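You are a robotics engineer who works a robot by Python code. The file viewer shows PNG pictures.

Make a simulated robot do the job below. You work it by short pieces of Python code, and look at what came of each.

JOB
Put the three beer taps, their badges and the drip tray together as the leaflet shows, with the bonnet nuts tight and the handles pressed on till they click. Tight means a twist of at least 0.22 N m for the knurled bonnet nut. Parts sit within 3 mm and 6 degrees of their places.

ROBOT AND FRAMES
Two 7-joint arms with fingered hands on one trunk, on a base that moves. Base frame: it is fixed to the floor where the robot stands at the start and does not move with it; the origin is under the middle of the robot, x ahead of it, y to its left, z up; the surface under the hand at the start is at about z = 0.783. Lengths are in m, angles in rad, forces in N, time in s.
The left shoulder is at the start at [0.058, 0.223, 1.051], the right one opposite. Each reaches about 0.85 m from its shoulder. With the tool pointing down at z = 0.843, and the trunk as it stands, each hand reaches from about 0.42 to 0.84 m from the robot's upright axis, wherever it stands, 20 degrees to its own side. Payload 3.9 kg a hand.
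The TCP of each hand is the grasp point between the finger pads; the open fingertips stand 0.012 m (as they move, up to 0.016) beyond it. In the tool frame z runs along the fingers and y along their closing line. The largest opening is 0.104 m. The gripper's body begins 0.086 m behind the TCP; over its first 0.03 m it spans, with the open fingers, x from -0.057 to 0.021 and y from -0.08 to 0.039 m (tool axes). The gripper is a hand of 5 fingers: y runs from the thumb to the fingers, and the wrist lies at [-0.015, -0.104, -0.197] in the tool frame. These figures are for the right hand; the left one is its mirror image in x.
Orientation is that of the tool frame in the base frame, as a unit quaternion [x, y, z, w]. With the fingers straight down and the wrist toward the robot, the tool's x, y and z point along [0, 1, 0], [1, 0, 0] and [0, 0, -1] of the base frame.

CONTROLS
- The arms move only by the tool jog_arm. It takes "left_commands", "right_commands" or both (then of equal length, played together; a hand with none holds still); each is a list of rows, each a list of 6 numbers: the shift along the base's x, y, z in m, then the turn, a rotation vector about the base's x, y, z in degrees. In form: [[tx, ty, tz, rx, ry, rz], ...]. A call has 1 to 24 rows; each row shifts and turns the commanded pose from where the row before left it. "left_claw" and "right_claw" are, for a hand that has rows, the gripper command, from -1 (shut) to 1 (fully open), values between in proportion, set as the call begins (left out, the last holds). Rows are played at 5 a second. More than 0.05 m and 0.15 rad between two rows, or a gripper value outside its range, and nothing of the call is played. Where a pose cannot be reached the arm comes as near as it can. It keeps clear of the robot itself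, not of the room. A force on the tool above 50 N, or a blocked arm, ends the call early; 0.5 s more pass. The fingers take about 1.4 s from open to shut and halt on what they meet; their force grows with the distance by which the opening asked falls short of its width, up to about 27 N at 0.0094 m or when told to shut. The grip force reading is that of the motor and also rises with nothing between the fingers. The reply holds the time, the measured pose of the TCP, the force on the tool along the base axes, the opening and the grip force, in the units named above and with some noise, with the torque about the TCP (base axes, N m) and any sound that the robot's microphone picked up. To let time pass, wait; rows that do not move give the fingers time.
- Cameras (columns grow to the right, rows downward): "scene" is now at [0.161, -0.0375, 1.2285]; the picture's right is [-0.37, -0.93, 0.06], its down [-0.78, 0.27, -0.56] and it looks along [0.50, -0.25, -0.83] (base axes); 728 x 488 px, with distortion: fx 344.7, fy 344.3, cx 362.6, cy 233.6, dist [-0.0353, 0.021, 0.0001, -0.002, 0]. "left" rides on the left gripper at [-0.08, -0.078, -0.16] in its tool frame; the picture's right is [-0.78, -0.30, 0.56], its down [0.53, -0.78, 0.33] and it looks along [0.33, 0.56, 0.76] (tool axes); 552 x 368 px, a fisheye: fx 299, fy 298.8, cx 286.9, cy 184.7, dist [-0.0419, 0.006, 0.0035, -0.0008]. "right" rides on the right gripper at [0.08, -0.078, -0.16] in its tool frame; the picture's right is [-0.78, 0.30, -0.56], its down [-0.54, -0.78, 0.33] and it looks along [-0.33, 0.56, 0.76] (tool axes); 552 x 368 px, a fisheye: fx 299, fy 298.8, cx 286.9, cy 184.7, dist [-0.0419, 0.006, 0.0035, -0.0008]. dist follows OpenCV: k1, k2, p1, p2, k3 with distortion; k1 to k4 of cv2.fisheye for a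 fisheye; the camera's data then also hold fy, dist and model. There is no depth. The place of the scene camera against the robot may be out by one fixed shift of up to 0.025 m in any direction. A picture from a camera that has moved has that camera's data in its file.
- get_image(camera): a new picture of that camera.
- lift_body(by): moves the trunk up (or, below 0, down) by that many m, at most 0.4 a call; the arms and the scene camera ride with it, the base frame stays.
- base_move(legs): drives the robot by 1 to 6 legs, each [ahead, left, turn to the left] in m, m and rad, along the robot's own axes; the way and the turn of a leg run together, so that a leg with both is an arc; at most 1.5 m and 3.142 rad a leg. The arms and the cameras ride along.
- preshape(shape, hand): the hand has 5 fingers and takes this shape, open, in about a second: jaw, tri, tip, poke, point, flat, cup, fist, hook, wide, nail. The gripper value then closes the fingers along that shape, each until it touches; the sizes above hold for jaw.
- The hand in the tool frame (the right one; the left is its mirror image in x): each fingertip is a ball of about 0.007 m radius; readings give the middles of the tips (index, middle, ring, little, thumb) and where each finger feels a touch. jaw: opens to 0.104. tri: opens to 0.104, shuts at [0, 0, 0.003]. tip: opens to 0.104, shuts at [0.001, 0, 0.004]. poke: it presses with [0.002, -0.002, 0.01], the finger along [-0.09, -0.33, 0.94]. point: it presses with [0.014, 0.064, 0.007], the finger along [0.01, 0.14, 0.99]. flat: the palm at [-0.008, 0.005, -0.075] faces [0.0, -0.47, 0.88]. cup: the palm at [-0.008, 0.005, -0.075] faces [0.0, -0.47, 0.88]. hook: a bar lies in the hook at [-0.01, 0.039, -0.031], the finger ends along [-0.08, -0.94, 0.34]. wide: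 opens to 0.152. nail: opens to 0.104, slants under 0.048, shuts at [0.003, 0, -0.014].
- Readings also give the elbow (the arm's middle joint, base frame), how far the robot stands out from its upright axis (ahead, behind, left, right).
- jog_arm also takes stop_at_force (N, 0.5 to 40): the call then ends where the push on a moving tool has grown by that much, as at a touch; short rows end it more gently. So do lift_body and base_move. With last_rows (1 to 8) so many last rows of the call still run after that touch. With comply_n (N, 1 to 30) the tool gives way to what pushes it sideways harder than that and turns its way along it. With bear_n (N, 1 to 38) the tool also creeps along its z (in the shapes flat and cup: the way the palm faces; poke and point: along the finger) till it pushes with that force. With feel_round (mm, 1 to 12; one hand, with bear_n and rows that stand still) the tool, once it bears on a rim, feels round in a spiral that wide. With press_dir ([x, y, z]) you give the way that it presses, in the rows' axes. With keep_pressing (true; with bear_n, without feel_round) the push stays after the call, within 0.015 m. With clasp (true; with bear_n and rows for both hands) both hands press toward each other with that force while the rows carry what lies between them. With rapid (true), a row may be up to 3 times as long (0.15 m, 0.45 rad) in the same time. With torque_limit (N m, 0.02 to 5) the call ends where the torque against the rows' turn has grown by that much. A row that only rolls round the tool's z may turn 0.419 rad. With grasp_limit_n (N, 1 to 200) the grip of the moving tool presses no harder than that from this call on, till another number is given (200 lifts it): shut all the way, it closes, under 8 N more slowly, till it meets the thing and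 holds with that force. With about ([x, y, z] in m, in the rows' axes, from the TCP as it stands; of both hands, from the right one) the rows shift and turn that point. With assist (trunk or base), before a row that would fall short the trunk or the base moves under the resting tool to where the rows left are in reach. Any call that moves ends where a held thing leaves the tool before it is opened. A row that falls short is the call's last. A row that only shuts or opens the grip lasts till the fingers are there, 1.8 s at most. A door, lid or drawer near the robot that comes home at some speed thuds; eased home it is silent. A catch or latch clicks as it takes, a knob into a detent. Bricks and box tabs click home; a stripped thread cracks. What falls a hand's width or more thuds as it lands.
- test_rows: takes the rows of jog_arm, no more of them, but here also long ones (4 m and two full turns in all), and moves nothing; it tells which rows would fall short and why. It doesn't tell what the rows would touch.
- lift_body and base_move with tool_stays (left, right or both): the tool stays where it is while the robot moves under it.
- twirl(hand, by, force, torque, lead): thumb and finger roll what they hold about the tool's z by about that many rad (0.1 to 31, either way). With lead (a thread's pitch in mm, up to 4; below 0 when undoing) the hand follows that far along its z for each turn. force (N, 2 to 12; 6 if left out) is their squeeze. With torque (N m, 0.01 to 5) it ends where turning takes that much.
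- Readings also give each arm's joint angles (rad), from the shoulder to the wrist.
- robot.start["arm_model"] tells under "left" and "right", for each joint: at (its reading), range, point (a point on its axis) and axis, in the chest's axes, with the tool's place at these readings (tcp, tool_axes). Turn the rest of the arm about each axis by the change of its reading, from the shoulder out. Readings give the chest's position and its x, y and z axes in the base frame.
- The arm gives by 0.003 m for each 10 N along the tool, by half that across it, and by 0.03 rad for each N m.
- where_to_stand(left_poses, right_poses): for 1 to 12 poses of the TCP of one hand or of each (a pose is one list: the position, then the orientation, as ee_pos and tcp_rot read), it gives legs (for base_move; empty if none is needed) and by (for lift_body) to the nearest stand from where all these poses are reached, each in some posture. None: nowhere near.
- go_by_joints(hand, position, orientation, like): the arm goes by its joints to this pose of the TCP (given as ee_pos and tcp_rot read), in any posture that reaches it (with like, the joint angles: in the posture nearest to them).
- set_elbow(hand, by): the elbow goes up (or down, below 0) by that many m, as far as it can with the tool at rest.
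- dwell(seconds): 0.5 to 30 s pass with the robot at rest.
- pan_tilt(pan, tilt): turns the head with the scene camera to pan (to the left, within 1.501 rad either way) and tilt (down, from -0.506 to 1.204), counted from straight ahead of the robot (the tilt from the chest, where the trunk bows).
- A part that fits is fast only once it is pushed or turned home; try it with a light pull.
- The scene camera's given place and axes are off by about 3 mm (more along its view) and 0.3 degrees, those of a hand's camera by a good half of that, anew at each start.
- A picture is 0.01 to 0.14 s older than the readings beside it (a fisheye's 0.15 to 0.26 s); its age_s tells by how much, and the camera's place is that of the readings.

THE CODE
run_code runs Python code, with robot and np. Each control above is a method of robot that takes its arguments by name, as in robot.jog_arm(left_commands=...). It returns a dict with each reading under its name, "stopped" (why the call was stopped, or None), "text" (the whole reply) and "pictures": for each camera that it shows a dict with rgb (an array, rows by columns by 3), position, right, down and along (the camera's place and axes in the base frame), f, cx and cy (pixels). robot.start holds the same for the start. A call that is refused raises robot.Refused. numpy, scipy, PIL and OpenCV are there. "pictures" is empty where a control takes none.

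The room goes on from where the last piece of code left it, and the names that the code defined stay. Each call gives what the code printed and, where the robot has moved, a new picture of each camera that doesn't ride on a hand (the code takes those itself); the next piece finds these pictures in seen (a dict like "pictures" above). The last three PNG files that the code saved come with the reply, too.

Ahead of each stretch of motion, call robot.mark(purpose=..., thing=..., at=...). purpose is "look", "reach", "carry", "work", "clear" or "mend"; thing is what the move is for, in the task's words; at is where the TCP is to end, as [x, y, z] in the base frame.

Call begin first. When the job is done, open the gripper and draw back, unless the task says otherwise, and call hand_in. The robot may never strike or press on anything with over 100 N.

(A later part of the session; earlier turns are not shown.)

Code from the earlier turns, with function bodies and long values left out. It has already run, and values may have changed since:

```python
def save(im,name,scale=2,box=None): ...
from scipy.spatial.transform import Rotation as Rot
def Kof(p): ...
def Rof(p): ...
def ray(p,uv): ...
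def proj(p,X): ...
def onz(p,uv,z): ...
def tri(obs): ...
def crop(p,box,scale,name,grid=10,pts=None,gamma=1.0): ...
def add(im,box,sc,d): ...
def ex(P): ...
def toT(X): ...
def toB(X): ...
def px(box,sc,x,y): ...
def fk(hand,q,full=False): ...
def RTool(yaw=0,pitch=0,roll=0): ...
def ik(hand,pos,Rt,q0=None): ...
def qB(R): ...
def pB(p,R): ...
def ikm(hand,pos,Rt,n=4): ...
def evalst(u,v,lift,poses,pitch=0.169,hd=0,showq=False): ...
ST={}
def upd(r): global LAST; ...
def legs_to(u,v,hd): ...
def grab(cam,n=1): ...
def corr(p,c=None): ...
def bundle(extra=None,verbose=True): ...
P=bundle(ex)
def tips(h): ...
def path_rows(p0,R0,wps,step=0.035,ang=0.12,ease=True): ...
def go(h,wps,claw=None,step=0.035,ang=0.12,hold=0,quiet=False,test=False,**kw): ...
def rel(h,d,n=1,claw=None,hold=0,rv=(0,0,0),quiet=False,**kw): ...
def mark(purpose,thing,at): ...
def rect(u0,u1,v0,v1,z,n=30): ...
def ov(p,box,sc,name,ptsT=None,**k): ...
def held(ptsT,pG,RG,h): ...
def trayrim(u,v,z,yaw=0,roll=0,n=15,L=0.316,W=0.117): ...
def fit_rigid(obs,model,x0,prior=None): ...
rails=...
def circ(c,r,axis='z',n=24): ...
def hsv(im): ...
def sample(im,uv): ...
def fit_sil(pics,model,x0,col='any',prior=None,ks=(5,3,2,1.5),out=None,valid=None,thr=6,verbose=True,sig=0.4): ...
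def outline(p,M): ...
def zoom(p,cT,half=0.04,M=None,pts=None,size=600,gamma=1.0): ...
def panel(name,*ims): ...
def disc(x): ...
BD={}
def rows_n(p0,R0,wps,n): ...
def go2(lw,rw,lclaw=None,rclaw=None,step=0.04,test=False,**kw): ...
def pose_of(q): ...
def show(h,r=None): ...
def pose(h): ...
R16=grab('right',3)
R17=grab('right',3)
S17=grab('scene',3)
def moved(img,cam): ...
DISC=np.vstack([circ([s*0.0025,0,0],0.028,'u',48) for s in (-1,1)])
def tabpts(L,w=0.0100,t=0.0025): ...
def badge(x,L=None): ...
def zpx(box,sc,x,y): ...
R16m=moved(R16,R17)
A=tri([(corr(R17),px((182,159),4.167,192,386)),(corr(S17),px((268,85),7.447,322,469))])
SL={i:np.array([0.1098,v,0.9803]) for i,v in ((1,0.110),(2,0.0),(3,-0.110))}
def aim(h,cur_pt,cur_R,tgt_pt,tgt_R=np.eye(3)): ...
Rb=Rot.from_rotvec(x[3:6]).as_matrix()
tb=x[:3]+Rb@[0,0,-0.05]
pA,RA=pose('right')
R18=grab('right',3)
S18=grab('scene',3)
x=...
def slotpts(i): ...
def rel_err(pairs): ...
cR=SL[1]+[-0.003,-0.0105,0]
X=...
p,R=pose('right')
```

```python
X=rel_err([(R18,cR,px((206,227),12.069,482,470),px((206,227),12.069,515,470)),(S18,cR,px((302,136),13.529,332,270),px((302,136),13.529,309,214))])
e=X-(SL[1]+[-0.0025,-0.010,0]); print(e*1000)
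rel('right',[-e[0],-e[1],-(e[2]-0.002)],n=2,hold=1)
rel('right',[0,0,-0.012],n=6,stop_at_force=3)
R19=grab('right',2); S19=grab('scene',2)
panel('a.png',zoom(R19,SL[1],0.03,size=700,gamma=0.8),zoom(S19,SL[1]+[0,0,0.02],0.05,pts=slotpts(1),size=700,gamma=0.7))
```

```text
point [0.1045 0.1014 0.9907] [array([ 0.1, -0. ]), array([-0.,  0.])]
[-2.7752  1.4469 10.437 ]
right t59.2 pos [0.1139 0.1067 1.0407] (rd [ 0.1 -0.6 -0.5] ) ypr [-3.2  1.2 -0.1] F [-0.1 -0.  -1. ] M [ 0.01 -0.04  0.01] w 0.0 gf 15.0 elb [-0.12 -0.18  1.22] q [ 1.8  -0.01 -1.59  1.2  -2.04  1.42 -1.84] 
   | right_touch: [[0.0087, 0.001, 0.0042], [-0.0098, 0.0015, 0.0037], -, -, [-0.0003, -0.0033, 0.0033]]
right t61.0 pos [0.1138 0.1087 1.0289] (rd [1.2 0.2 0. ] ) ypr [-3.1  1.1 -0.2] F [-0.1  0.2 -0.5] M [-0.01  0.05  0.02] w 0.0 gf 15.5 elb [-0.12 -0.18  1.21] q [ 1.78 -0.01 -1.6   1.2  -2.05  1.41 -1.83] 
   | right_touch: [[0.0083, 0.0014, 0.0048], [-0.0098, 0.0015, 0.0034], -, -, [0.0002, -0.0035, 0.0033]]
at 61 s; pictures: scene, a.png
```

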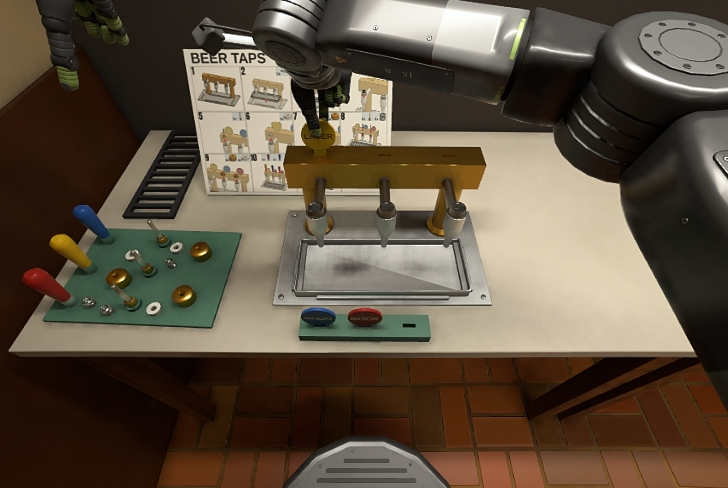

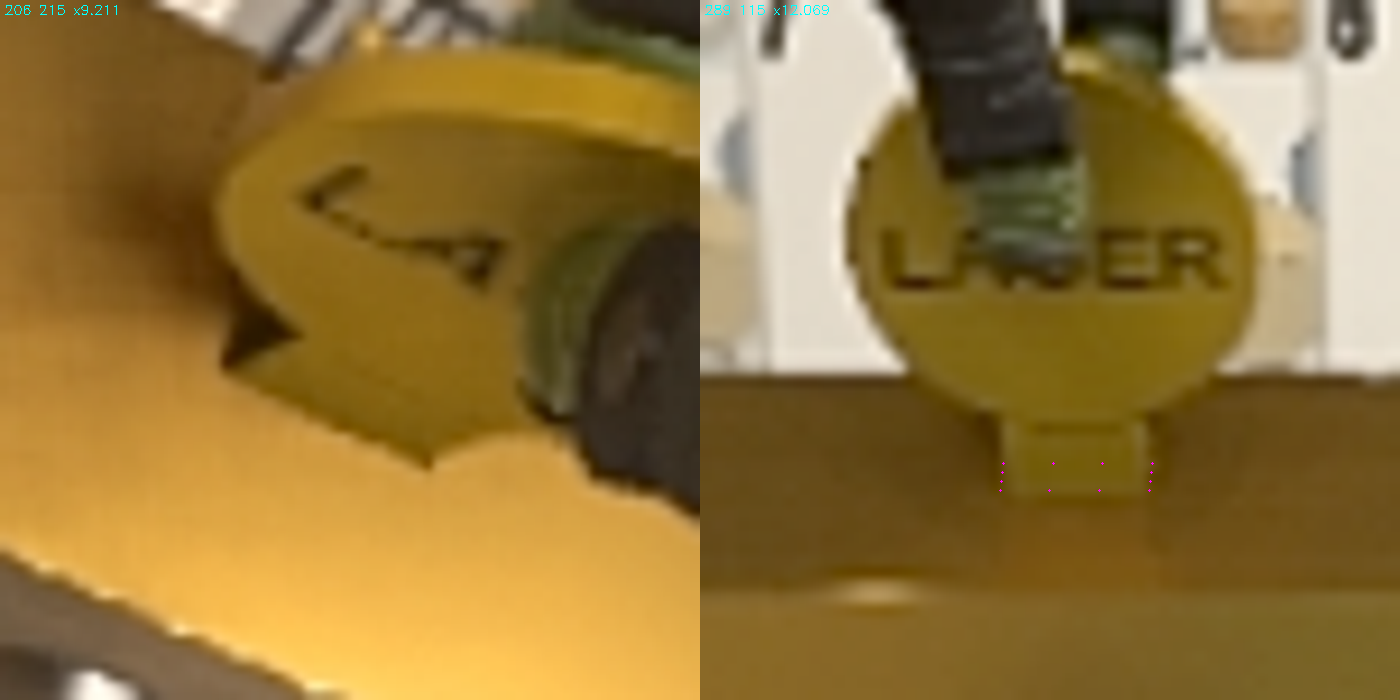

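```python
rel('right',[-0.002,0,-0.018],n=9,stop_at_force=6)
R19=grab('right',2); S19=grab('scene',2)
panel('a.png',zoom(R19,SL[1],0.03,size=700,gamma=0.8),zoom(S19,SL[1]+[0,0,0.02],0.05,pts=slotpts(1),size=700,gamma=0.7))
```

```text
right t62.9 pos [0.1133 0.1085 1.0222] (rd [0.2 0.2 0.3] ) ypr [-3.1  1.2 -0.1] F [-0.4  0.2  2.1] M [-0.02 -0.01 -0.02] w 0.0006 gf 14.7 elb [-0.12 -0.18  1.21] q [ 1.78 -0.01 -1.61  1.21 -2.06  1.4  -1.82] STOP: stopped in row 7 (right hand): the force on the tool changed by as much as was asked; the commanded pose now lies on the row's line, as far along as the tool got
   | right_touch: [[0.007, 0.0009, 0.0043], [-0.01, 0.0019, 0.0029], -, -, [-0.0002, -0.0035, 0.003]]
   | stopped in row 7 (right hand): the force on the tool changed by as much as was asked; the commanded pose now lies on the row's line, as far along as the tool got
at 63 s; pictures: scene, a.png
```

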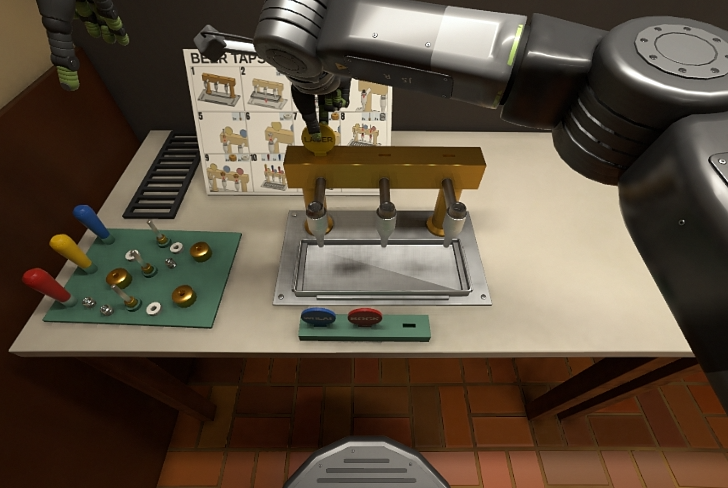

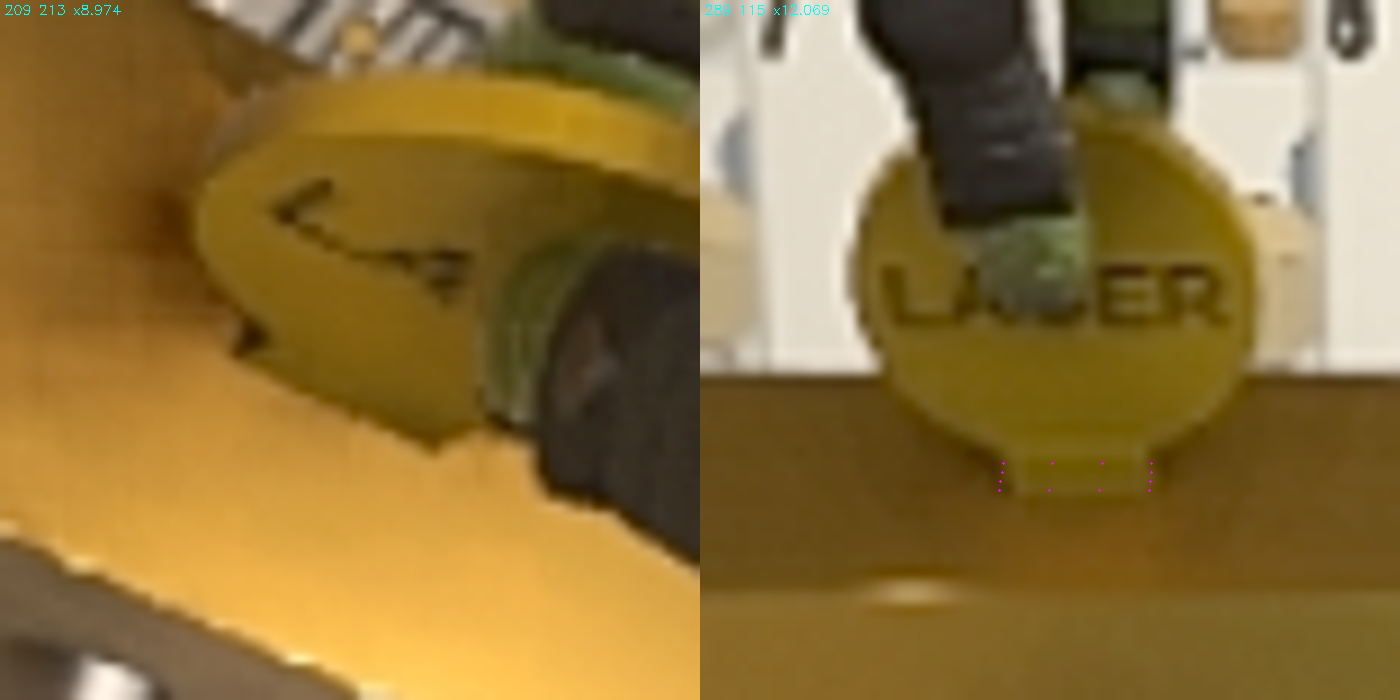

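```python
mark('work','yellow badge',[0.113,0.1085,1.02])
rel('right',[0,0,-0.007],n=7,stop_at_force=12)
R20=grab('right',2); S20=grab('scene',2)
for S,Rr in ((S19,R19),(S20,R20)):
    x=fit_sil([S],lambda x:disc(np.r_[0.1098,x,0.028,0.005]),[0.11,1.011],col='yellow',ks=(3,2,1.5))
panel('a.png',zoom(R20,SL[1],0.03,size=700,gamma=0.8),zoom(S20,SL[1]+[0,0,0.02],0.05,disc(np.r_[0.1098,x,0.028,0.005]),pts=slotpts(1),size=700,gamma=0.7))
```

```text
right t64.5 pos [0.1132 0.109  1.0214] (rd [-0.3  0.3  0.7] ) ypr [-3.   1.6  0. ] F [ 0.5  2.2 10.8] M [0.02 0.06 0.01] w 0.0008 gf 15.1 elb [-0.12 -0.18  1.21] q [ 1.77 -0.01 -1.61  1.21 -2.06  1.4  -1.81] 
   | right_touch: [[0.0085, 0.0013, 0.0036], [-0.0098, 0.0025, 0.0027], -, -, [0.0002, -0.0038, 0.0021]]
sil [0.1095 1.0126] n [(0, 0, 52)] med res px 0.25
sil [0.1092 1.0124] n [(0, 0, 48)] med res px 0.24
at 65 s; pictures: scene, a.png
```

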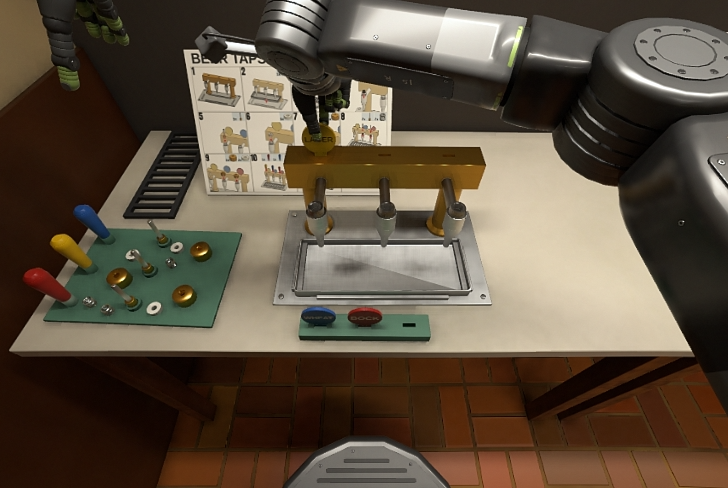

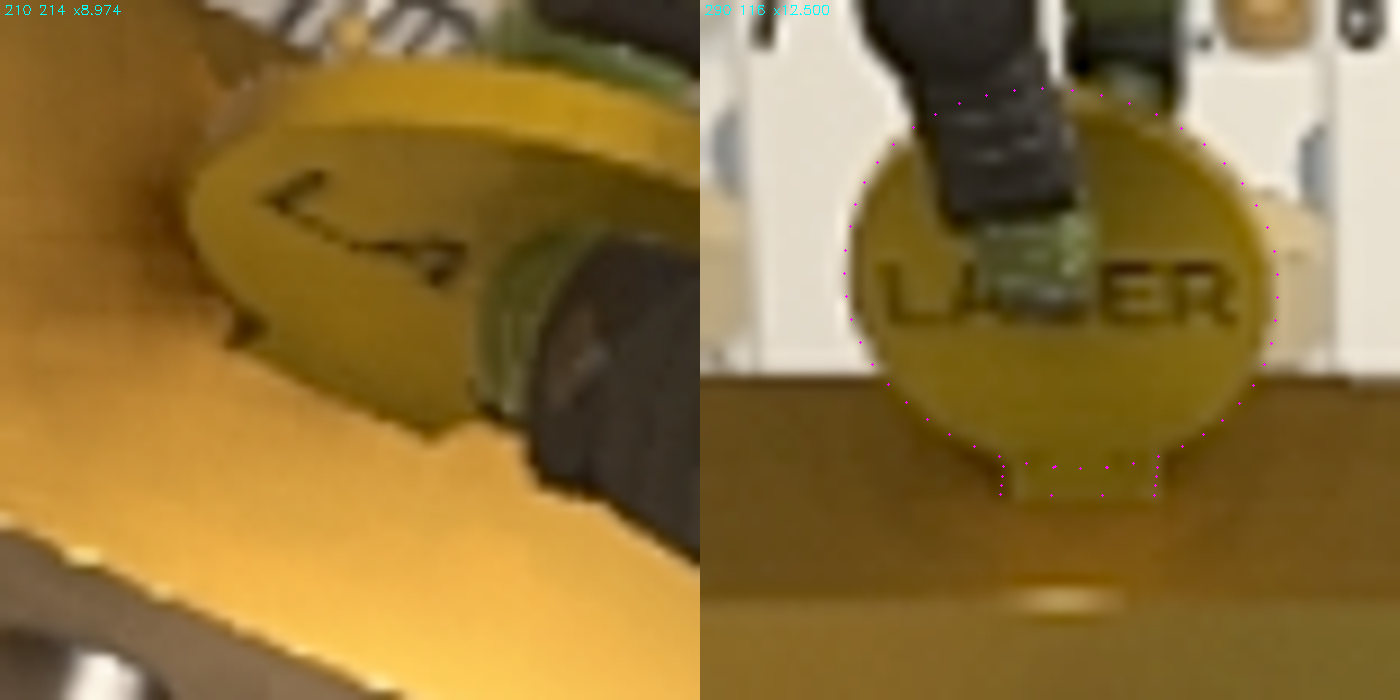

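```python
mark('clear','yellow badge',[0.11,0.109,1.07])
rel('right',[0,0,0.004],claw=-0.5,hold=1,quiet=True)
go('right',[([0.11,0.108,1.062],RTool(-3)),([0.05,0.09,1.075],RTool(-2))],step=0.03,quiet=True)
mark('reach','red badge',[-0.1207,0.0335,0.85])
go('right',[([-0.07,0.05,1.03],RTool(-3)),([-0.118,0.0335,0.93],None),([-0.119,0.0335,0.85],None)],step=0.04)
R21=grab('right',2)
panel('a.png',zoom(R21,BD['red'][:3],0.06,disc(BD['red']),pts=tips('right')))
print(tips('right'))
```

```text
right t69.5 pos [-0.1197  0.0335  0.8504] (rd [-0.2  0.6 -0.4] ) ypr [-3.  -0.1  0.1] F [-0.1 -0.6 -0.7] M [ 0.    0.02 -0.01] w 0.0261 gf 0.0 elb [-0.12 -0.25  1.13] q [ 1.55  0.2  -1.92  2.16 -2.4   1.63 -1.02] 
[[-0.0993  0.0413  0.8454]
 [-0.1     0.0237  0.8465]
 [-0.1274  0.0089  0.9051]
 [-0.1296 -0.0027  0.9129]
 [-0.1402  0.0348  0.8465]]
at 69 s; pictures: scene, a.png
```

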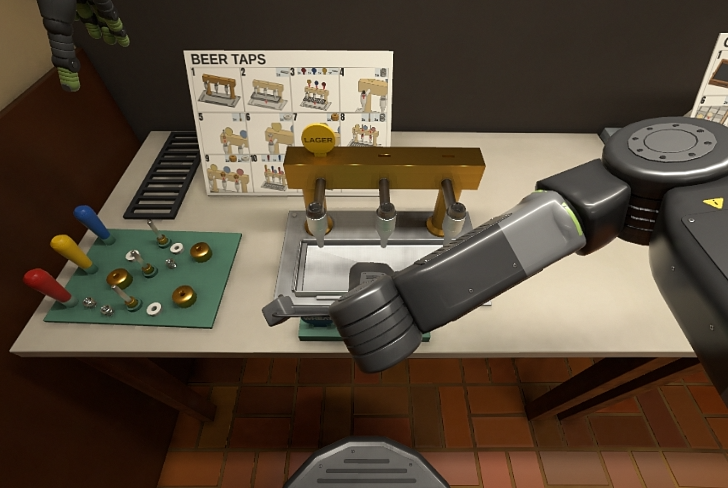

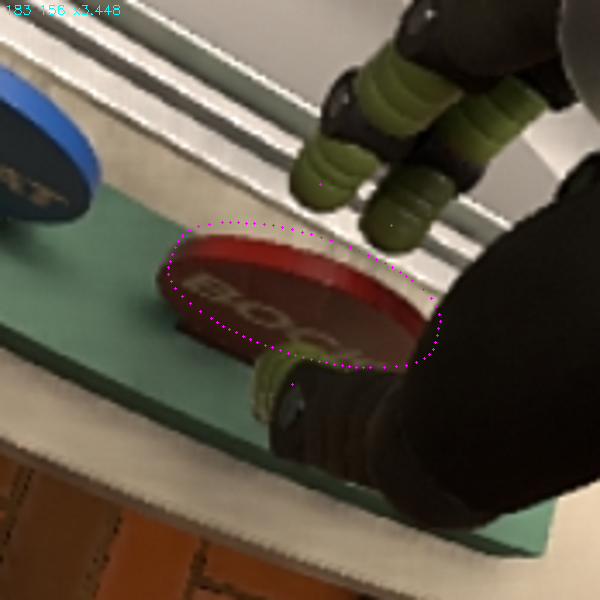

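```python
x0=BD['red']
x=fit_sil([R21],lambda x:disc(np.r_[x,x0[3:]]),x0[:3]+[-0.002,0,-0.002],col='red',prior=lambda x:(x-x0[:3])/0.003); print((x-x0[:3])*1000)
x0=BD['blue']
x=fit_sil([R21],lambda x:disc(np.r_[x,x0[3:]]),x0[:3]+[-0.002,0,-0.002],col='blue',prior=lambda x:(x-x0[:3])/0.003); print((x-x0[:3])*1000)
print(pose_of(R21)[0],toT(ST['right_ee_pos']))
ov(R21,(0,0,552,368),2.5,'b.png',np.vstack([np.array([toT(P[k]) for k in P]),trayrim(0,0,0.812,L=0.32,W=0.12),rails]))
```

```text
sil [-0.1248  0.036   0.8391] n [(0, 0, 81)] med res px 0.18
[-4.3033  2.5318  1.3806]
sil [-0.1228  0.1087  0.8362] n [(0, 0, 103)] med res px 0.15
[-2.2236  0.2474 -2.0957]
[-0.1196  0.0329  0.8508] [-0.1199  0.0342  0.85  ]
at 69 s; pictures: b.png
```

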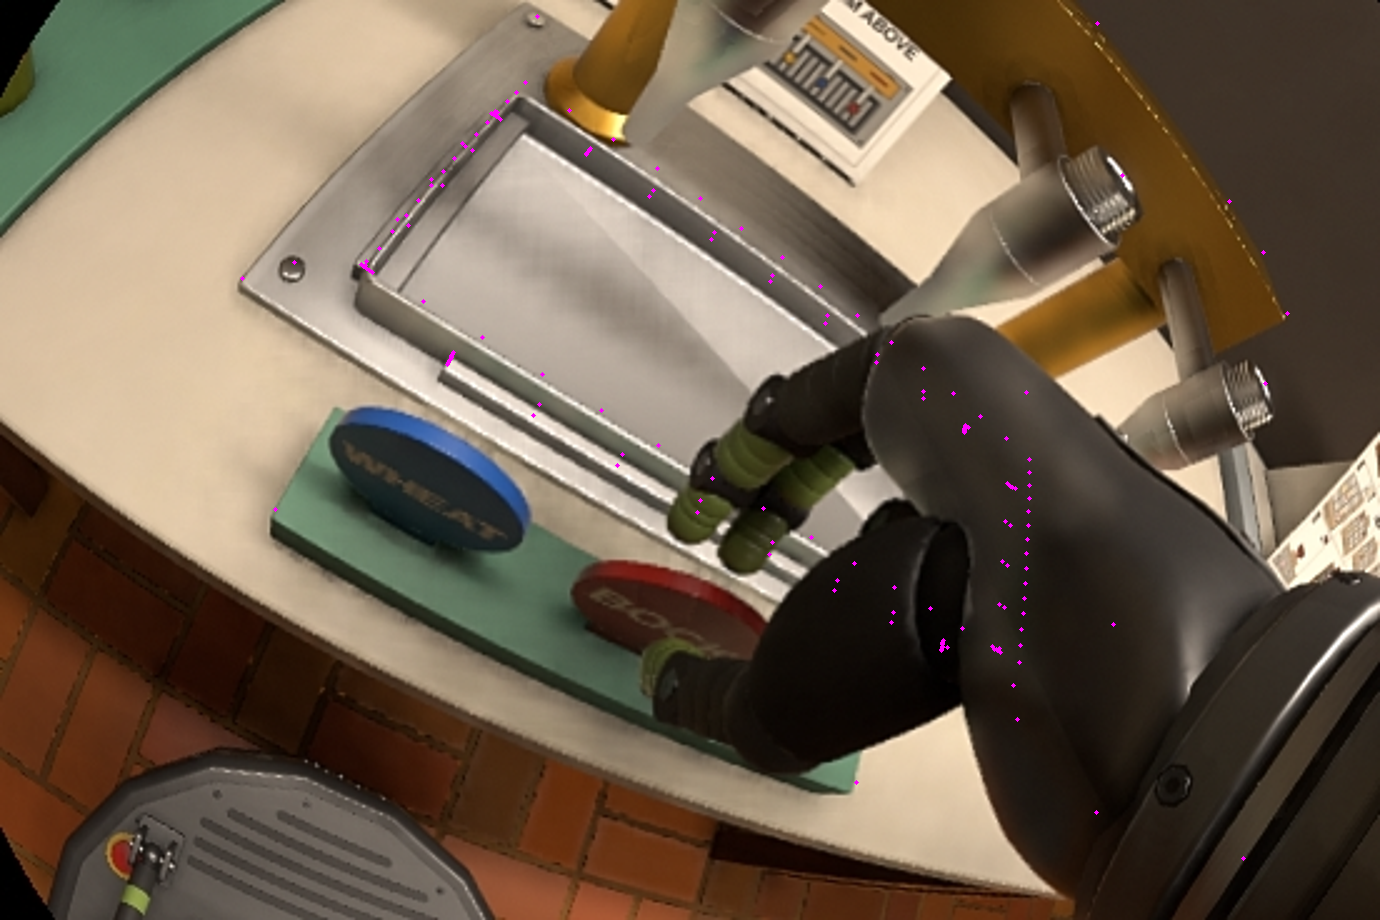

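```python
r=upd(robot.dwell(seconds=0.5)); show('right')
R22=grab('right',2); print(R22['age_s'])
for nm in ('red','blue'):
    x0=BD[nm]
    x=fit_sil([R22],lambda x:disc(np.r_[x,x0[3:]]),x0[:3]+[-0.002,0,-0.001],col=nm,prior=lambda x:(x-x0[:3])/0.002); print((x-x0[:3])*1000)
print(pose_of(R22)[0],toT(ST['right_ee_pos']), np.abs(R22['rgbf']-R21['rgbf']).mean())
```

```text
right t70.0 pos [-0.1194  0.0333  0.8507] (rd [-0.2  0.7 -0.4] ) ypr [-3.1 -0.1  0. ] F [ 0.5 -0.3 -0.7] M [ 0.03 -0.02 -0.03] w 0.0261 gf 0.1 elb [-0.12 -0.25  1.13] q [ 1.55  0.2  -1.92  2.16 -2.4   1.63 -1.02] 
   | right_mean force: [-0.03, -0.07, 0.24]
0.204
sil [-0.1223  0.0334  0.8383] n [(0, 0, 82)] med res px 0.19
[-1.8087 -0.0704  0.5338]
sil [-0.1229  0.1087  0.8406] n [(0, 0, 104)] med res px 0.21
[-2.3112  0.26    2.2535]
[-0.1193  0.0327  0.8511] [-0.1196  0.034   0.8503] 6.6708837
at 70 s; pictures: scene
```

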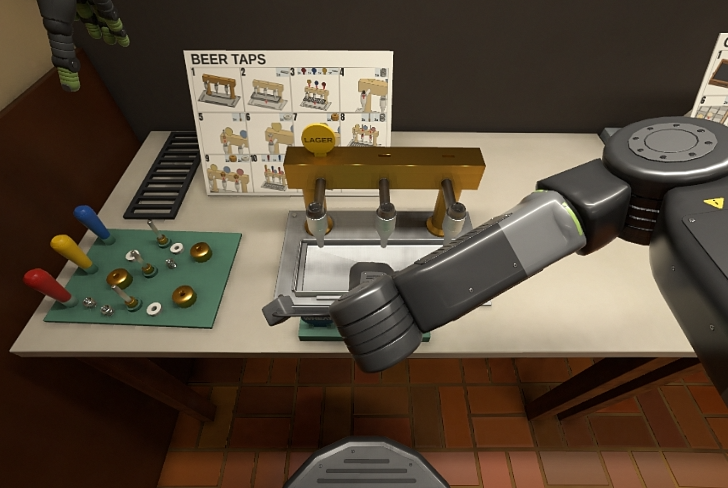

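```python
rel('right',[-0.0015,0,0],claw=-1,hold=4)
mark('carry','red badge',[0.11,-0.11,1.022])
rel('right',[0,0,0.028],n=3,quiet=True)
go('right',[([-0.105,0.02,0.96],RTool(-3)),([-0.06,-0.03,1.045],None),([0.03,-0.09,1.07],None),([0.111,-0.110,1.052],RTool(-3,1))],step=0.04,hold=2)
R23=grab('right',3); S23=grab('scene',3)
p,R=pose('right')
x=fit_sil([R23,S23],lambda x:badge(x,0.05),np.r_[p+[-0.001,0,-0.012],0,0,0],col='red',ks=(6,4,3,2,1.5),prior=lambda x:x[3:6]/0.05)
print(np.degrees(x[3:6]), x[:3]+Rot.from_rotvec(x[3:6]).apply([0,0,-0.05])-SL[3])
panel('a.png',zoom(R23,SL[3]+[0,0,0.025],0.045,badge(x,0.05),pts=slotpts(3),size=700),zoom(S23,SL[3]+[0,0,0.035],0.06,badge(x,0.05),pts=slotpts(3),size=700,gamma=0.7))
```

```text
right t71.4 pos [-0.1202  0.0325  0.8509] (rd [ 0.6 -0.  -0.2] ) ypr [-3.   0.  -0.1] F [-0.4 -0.1  0. ] M [-0.03 -0.    0.  ] w 0.0028 gf 15.1 elb [-0.12 -0.25  1.13] q [ 1.55  0.2  -1.92  2.16 -2.4   1.64 -1.02] 
   | right_mean force: [0.14, -0.21, 0.12]
   | right_touch: [[0.0096, -0.0004, 0.0036], [-0.0097, 0.001, 0.0045], -, -, [0.0001, -0.0044, 0.0022]]
right t76.0 pos [ 0.1111 -0.1101  1.0529] (rd [ 0.2  0.1 -0.3] ) ypr [-2.9  1.   0. ] F [ 0.1  0.2 -0.1] M [-0.01 -0.    0.04] w 0.0012 gf 15.1 elb [-0.17 -0.37  1.22] q [ 1.82  0.6  -1.57  1.64 -2.    1.36 -2.01] 
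   | right_mean force: [0.54, 0.37, 0.03]
   | right_touch: [[0.0077, 0.0011, 0.0036], [-0.01, 0.0014, 0.0041], -, -, [0.0004, -0.0036, 0.0031]]
sil [ 0.1078 -0.1115  1.04   -0.0646  0.0042 -0.0035] n [(0, 0, 97), (0, 1, 5), (1, 0, 73), (1, 1, 32)] med res px 0.23
[-3.7029  0.2385 -0.2005] [-0.0022 -0.0048  0.0098]
at 76 s; pictures: scene, a.png
```

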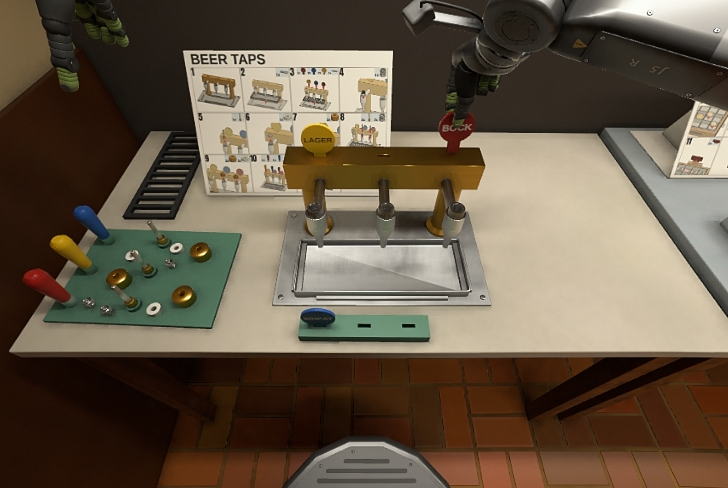

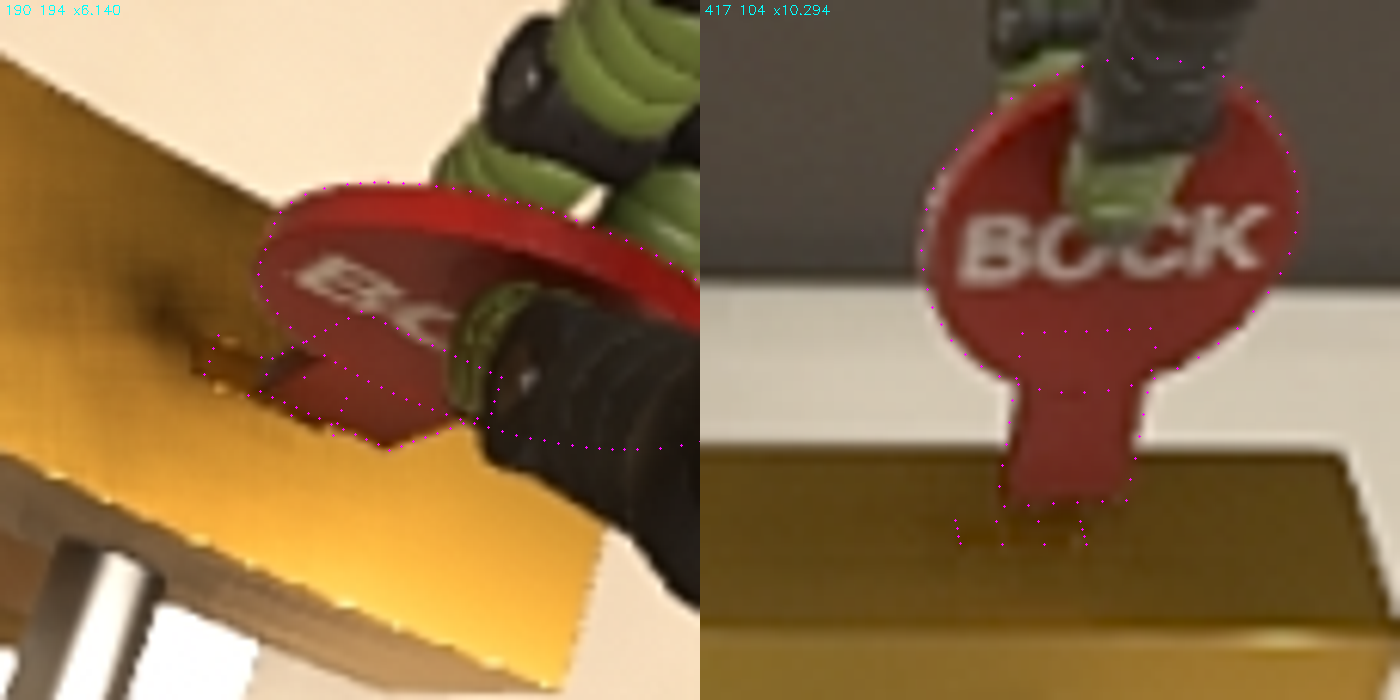

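```python
cL=SL[3]+[-0.003,0.0105,0]
X=rel_err([(R23,cL,px((190,194),6.14,192,371),px((190,194),6.14,252,400)),(S23,cL,px((417,104),10.294,247,547),px((417,104),10.294,303,504))])
print((X-(SL[3]+[-0.0025,0.010,0]))*1000)
Rb=Rot.from_rotvec(x[3:6]).as_matrix(); tb=x[:3]+Rb@[0,0,-0.05]
go('right',[aim('right',tb,Rb,SL[3]+[-0.0003,0.0013,0.003])],step=0.006,hold=2)
R24=grab('right',3); S24=grab('scene',3)
panel('a.png',zoom(R24,SL[3],0.02,pts=slotpts(3),size=700,gamma=0.8),zoom(S24,SL[3],0.03,pts=slotpts(3),size=700,gamma=0.6))
```

```text
point [ 0.1032 -0.1055  0.992 ] [array([0.6, 0.2]), array([-0.3,  0.1])]
[-4.1456 -5.4843 11.6882]
right t76.9 pos [ 0.1126 -0.109   1.0462] (rd [-0.3  0.9 -0.2] ) ypr [-2.9  1.3  3.8] F [ 0.3  0.6 -1.1] M [-0.01 -0.02 -0.01] w 0.0014 gf 14.9 elb [-0.17 -0.38  1.2 ] q [ 1.78  0.63 -1.56  1.65 -2.    1.31 -1.99] 
   | right_mean force: [0.5, 0.0, -0.38]
   | right_touch: [[0.009, -0.0003, 0.003], [-0.0097, 0.0019, 0.0041], -, -, [0.0002, -0.0047, 0.0021]]
at 77 s; pictures: scene, a.png
```

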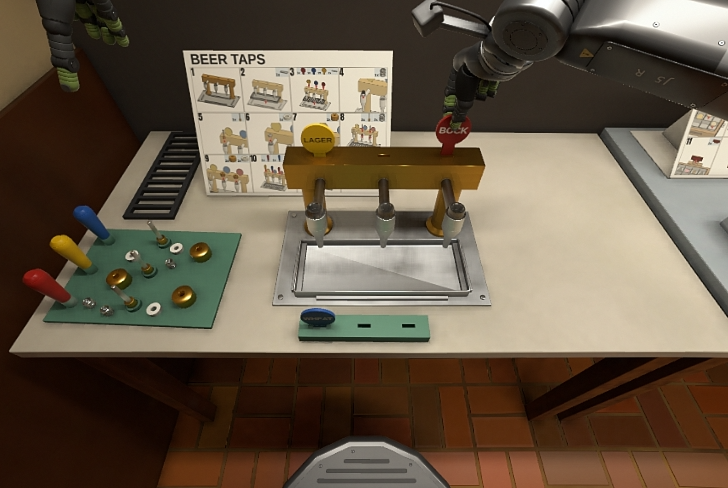

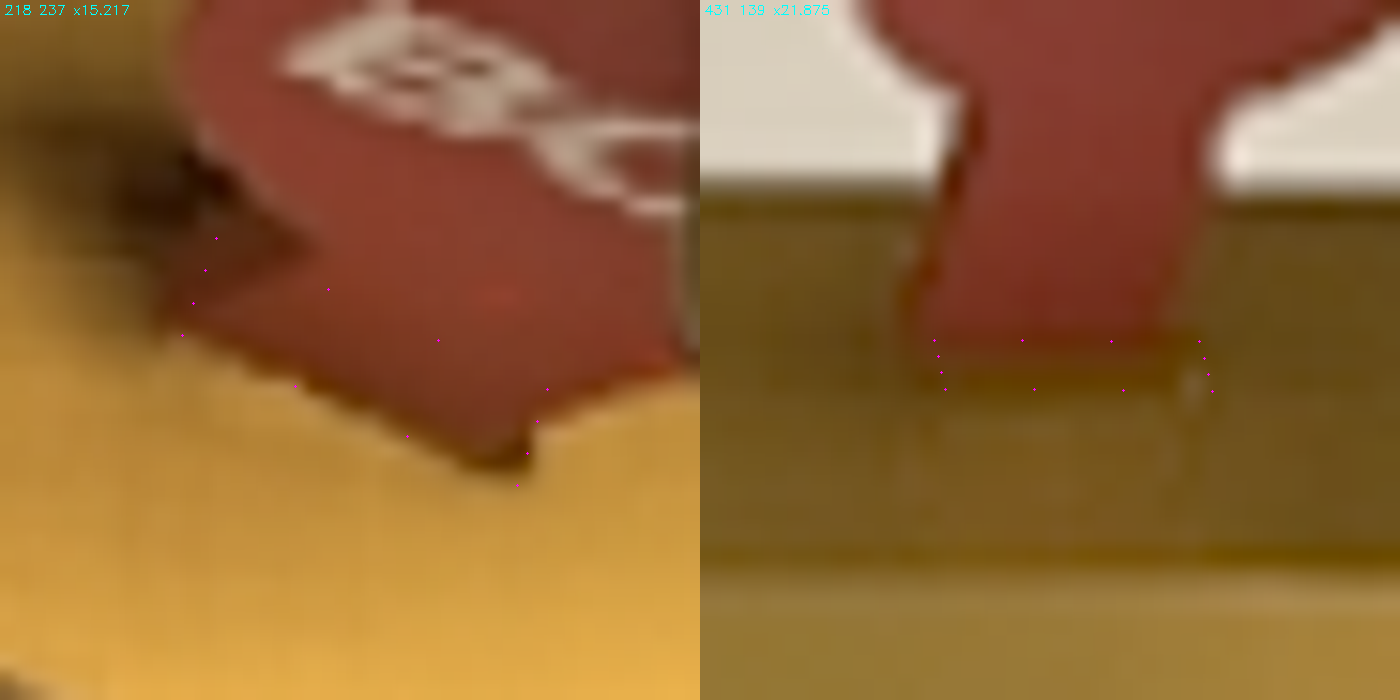

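```python
cR=SL[3]+[-0.003,-0.0105,0]
X=rel_err([(R24,cR,px((218,237),15.217,528,478),px((218,237),15.217,492,442)),(S24,cR,px((431,139),21.875,492,397),px((431,139),21.875,458,345))])
e=X-(SL[3]+[-0.0025,-0.010,0]); print(e*1000)
rel('right',[-e[0]*0.8,-e[1]*0.8,-0.001],n=1,hold=1)
rel('right',[0,0,-0.030],n=12,stop_at_force=5)
S25=grab('scene',2)
x=fit_sil([S25],lambda x:disc(np.r_[0.1098,x,0.028,0.005]),[-0.11,1.013],col='red',ks=(5,3,2,1.5))
panel('a.png',zoom(S25,SL[3]+[0,0,0.02],0.05,disc(np.r_[0.1098,x,0.028,0.005]),pts=slotpts(3),size=600,gamma=0.7))
```

```text
point [ 0.1062 -0.1162  0.9858] [array([0.4, 0.2]), array([-0.2,  0. ])]
[-1.1495  3.7595  5.4912]
right t77.5 pos [ 0.1133 -0.1108  1.0449] (rd [-0.   0.3 -0.5] ) ypr [-3.   1.2  3.8] F [ 0.2 -0.3 -0.4] M [-0.05  0.03  0.01] w 0.0011 gf 14.9 elb [-0.17 -0.38  1.21] q [ 1.78  0.63 -1.56  1.65 -2.    1.31 -2.  ] 
   | right_touch: [[0.0086, -0.0005, 0.0032], [-0.0097, 0.0021, 0.0042], -, -, [0.0002, -0.0036, 0.0026]]
right t79.0 pos [ 0.1134 -0.1124  1.0418] (rd [-0.4  0.4  0.5] ) ypr [-2.9  1.2  3.8] F [-0.1  0.2  1.8] M [ 0.03  0.01 -0.02] w 0.0006 gf 15.1 elb [-0.17 -0.38  1.2 ] q [ 1.78  0.64 -1.56  1.66 -2.    1.3  -1.99] STOP: stopped in row 5 (right hand): the force on the tool changed by as much as was asked; the commanded pose now lies on the row's line, as far along as the tool got
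   | right_touch: [[0.0094, -0.0008, 0.0033], [-0.0102, 0.0023, 0.0046], -, -, [0.0003, -0.0053, 0.003]]
   | stopped in row 5 (right hand): the force on the tool changed by as much as was asked; the commanded pose now lies on the row's line, as far along as the tool got
sil [-0.1066  1.0067] n [(0, 0, 21)] med res px 0.26
at 79 s; pictures: scene, a.png
```

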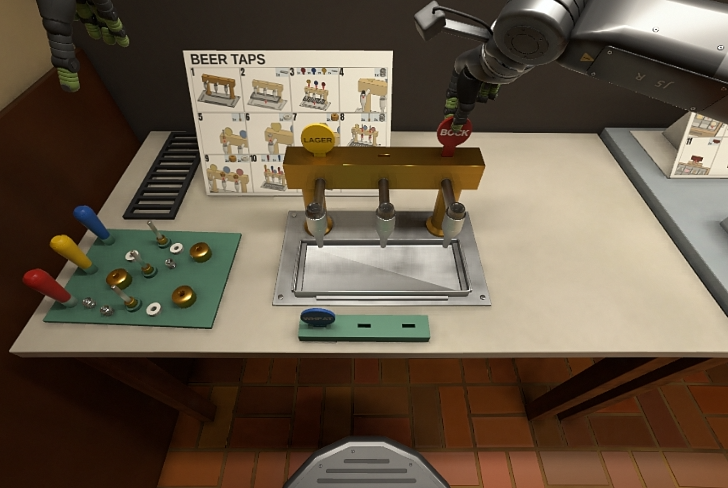

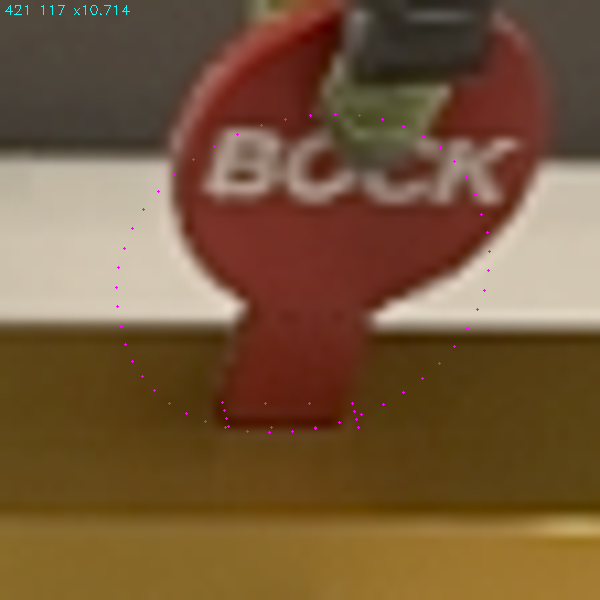

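```python
R25=grab('right',4); S25=grab('scene',4)
p,R=pose('right')
x=fit_sil([R25,S25],lambda x:badge(x,0.05),np.r_[0.110,-0.112,1.03,0.03,0,0],col='red',ks=(4,3,2,1.5),prior=lambda x:x[3:6]/0.05)
print(np.degrees(x[3:6]), x[:3]+Rot.from_rotvec(x[3:6]).apply([0,0,-0.05])-SL[3])
panel('a.png',zoom(R25,SL[3],0.02,pts=slotpts(3),size=700,gamma=0.8),zoom(S25,SL[3],0.03,pts=slotpts(3),size=700,gamma=0.6))
panel('b.png',zoom(R25,SL[3]+[0,0,0.025],0.045,badge(x,0.05),size=700),zoom(S25,SL[3]+[0,0,0.035],0.06,badge(x,0.05),size=700,gamma=0.7))
```

```text
sil [ 0.1094 -0.1106  1.0301  0.0646  0.0132  0.0741] n [(0, 0, 86), (0, 1, 2), (1, 0, 73), (1, 1, 33)] med res px 0.20
[3.7035 0.7574 4.2483] [-0.0011  0.0026 -0.0001]
at 79 s; pictures: a.png, b.png
```

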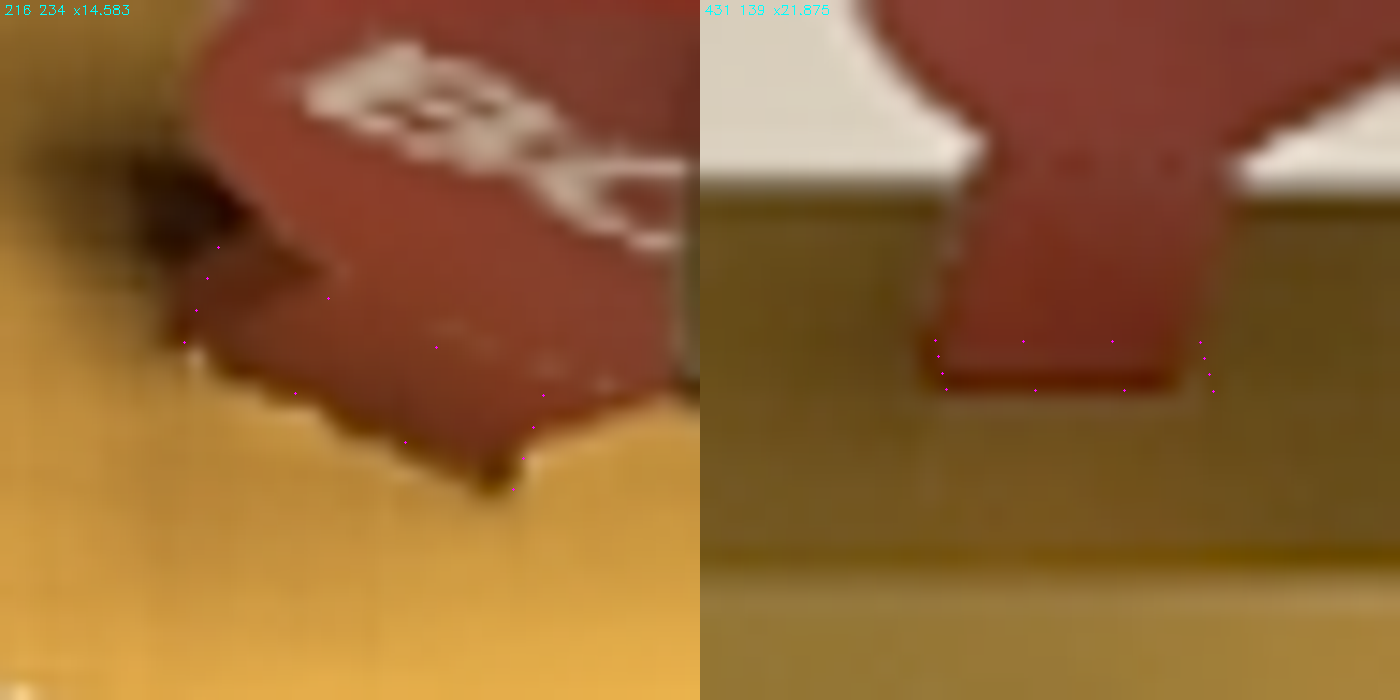

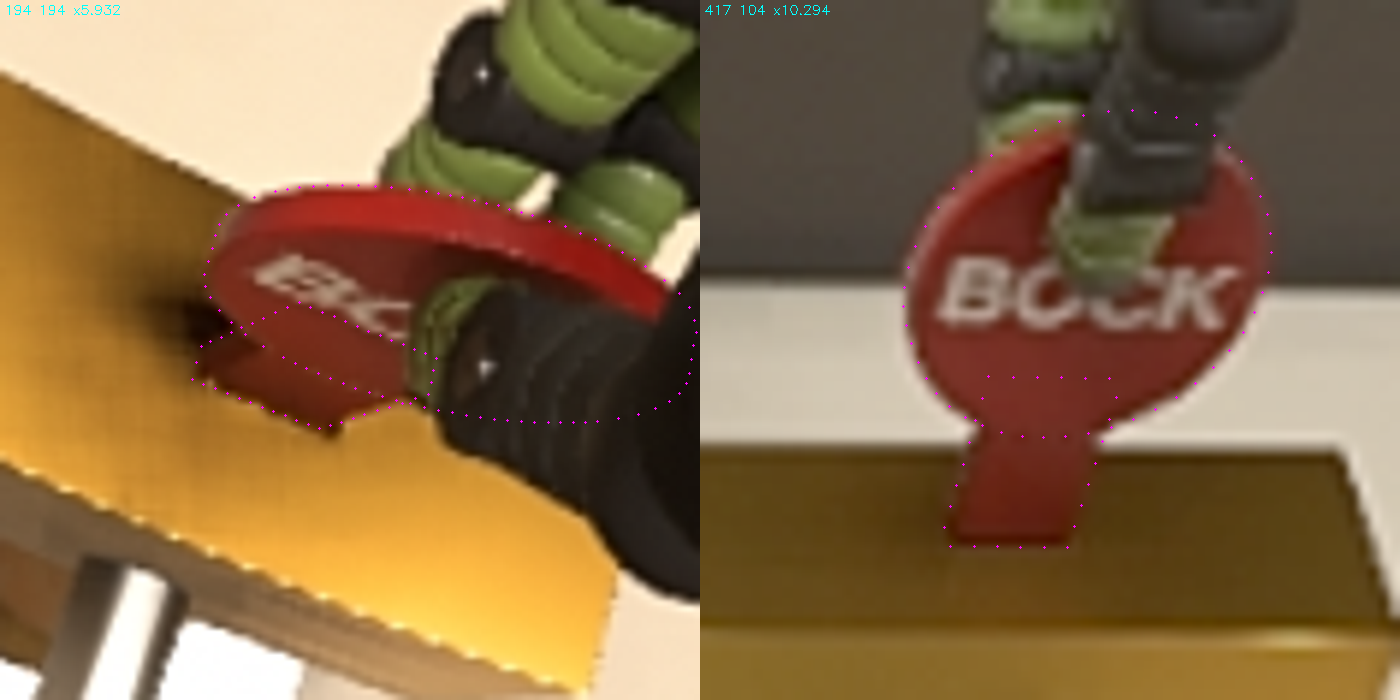

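```python
Rb=Rot.from_rotvec(x[3:6]*[1,1,0.7]).as_matrix(); tb=x[:3]+Rot.from_rotvec(x[3:6]).apply([0,0,-0.05])
rel('right',[0,0,0.003],n=1,quiet=True)
p1,R1=pose('right')
go('right',[aim('right',tb+[0,0,0.002],Rb,tb+[-0.0003,-0.0012,0.002])],hold=2)
R26=grab('right',4); S26=grab('scene',4)
x=fit_sil([R26,S26],lambda x:badge(x,0.05),np.r_[0.109,-0.109,1.032,0.0,0,0.02],col='red',ks=(4,3,2,1.5),prior=lambda x:x[3:6]/0.05)
print(np.degrees(x[3:6]), x[:3]+Rot.from_rotvec(x[3:6]).apply([0,0,-0.05])-SL[3])
panel('a.png',zoom(R26,SL[3],0.02,pts=slotpts(3),size=700,gamma=0.8),zoom(S26,SL[3],0.03,pts=slotpts(3),size=700,gamma=0.6))
```

```text
right t80.5 pos [ 0.1125 -0.11    1.0433] (rd [ 0.1  0.6 -0.2] ) ypr [-5.7  2.2 -0.1] F [0.2 0.1 0. ] M [-0.    0.01  0.01] w 0.0018 gf 15.0 elb [-0.16 -0.37  1.21] q [ 1.8   0.59 -1.58  1.65 -2.05  1.38 -1.93] 
   | right_mean force: [0.15, -0.3, -0.09]
   | right_touch: [[0.0086, -0.0001, 0.0032], [-0.0092, 0.0016, 0.0033], -, -, [0.0004, -0.0033, 0.0029]]
sil [ 0.1077 -0.1093  1.0333 -0.0261  0.0102 -0.0079] n [(0, 0, 89), (1, 0, 75), (1, 1, 29)] med res px 0.21
[-1.4966  0.5823 -0.4551] [-0.0027 -0.0006  0.003 ]
at 81 s; pictures: scene, a.png
```

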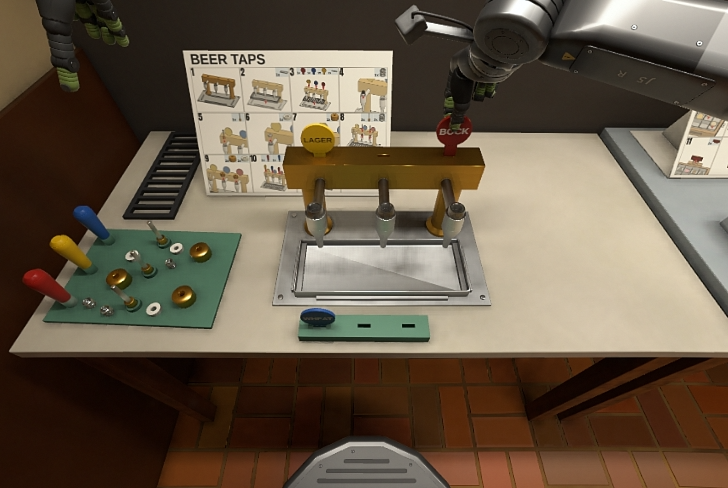

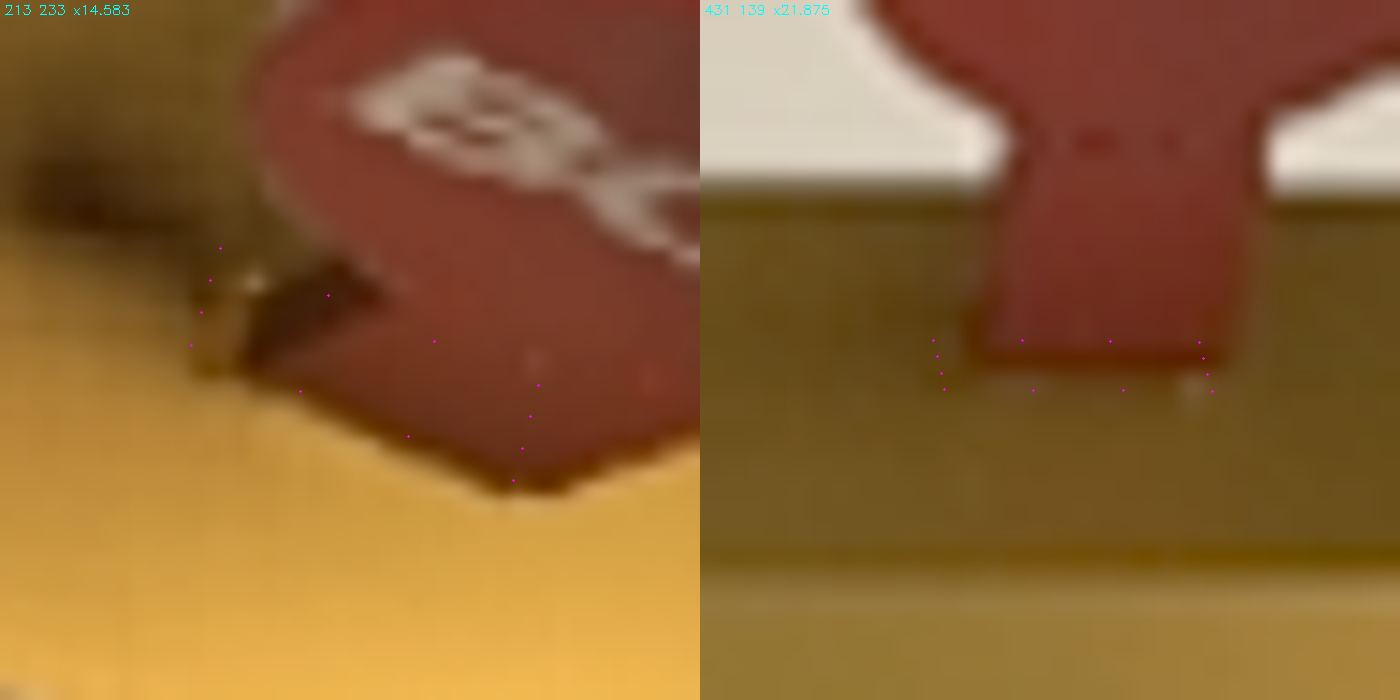

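```python
rel('right',[0.0013,0.0013,0],n=1,hold=1,quiet=True)
rel('right',[0,0,-0.028],n=12,stop_at_force=5)
S25=grab('scene',2); R25=grab('right',2)
panel('a.png',zoom(R25,SL[3],0.02,pts=slotpts(3),size=700,gamma=0.8),zoom(S25,SL[3]+[0,0,0.02],0.05,pts=slotpts(3),size=700,gamma=0.6))
```

```text
right t84.0 pos [ 0.1129 -0.1075  1.0241] (rd [-0.5 -0.1 -0.1] ) ypr [-5.6  2.2 -0.1] F [-1.1 -1.3  0.8] M [ 0.01 -0.02 -0.02] w 0.0016 gf 15.0 elb [-0.16 -0.37  1.2 ] q [ 1.77  0.59 -1.6   1.66 -2.08  1.35 -1.91] STOP: stopped in row 12 (right hand): the force on the tool changed by as much as was asked; the commanded pose now lies on the row's line, as far along as the tool got
   | right_touch: [[0.0075, 0.0007, 0.0027], [-0.0089, 0.0009, 0.0024], -, -, [0.0012, -0.0055, 0.0029]]
   | stopped in row 12 (right hand): the force on the tool changed by as much as was asked; the commanded pose now lies on the row's line, as far along as the tool got
at 84 s; pictures: scene, a.png
```

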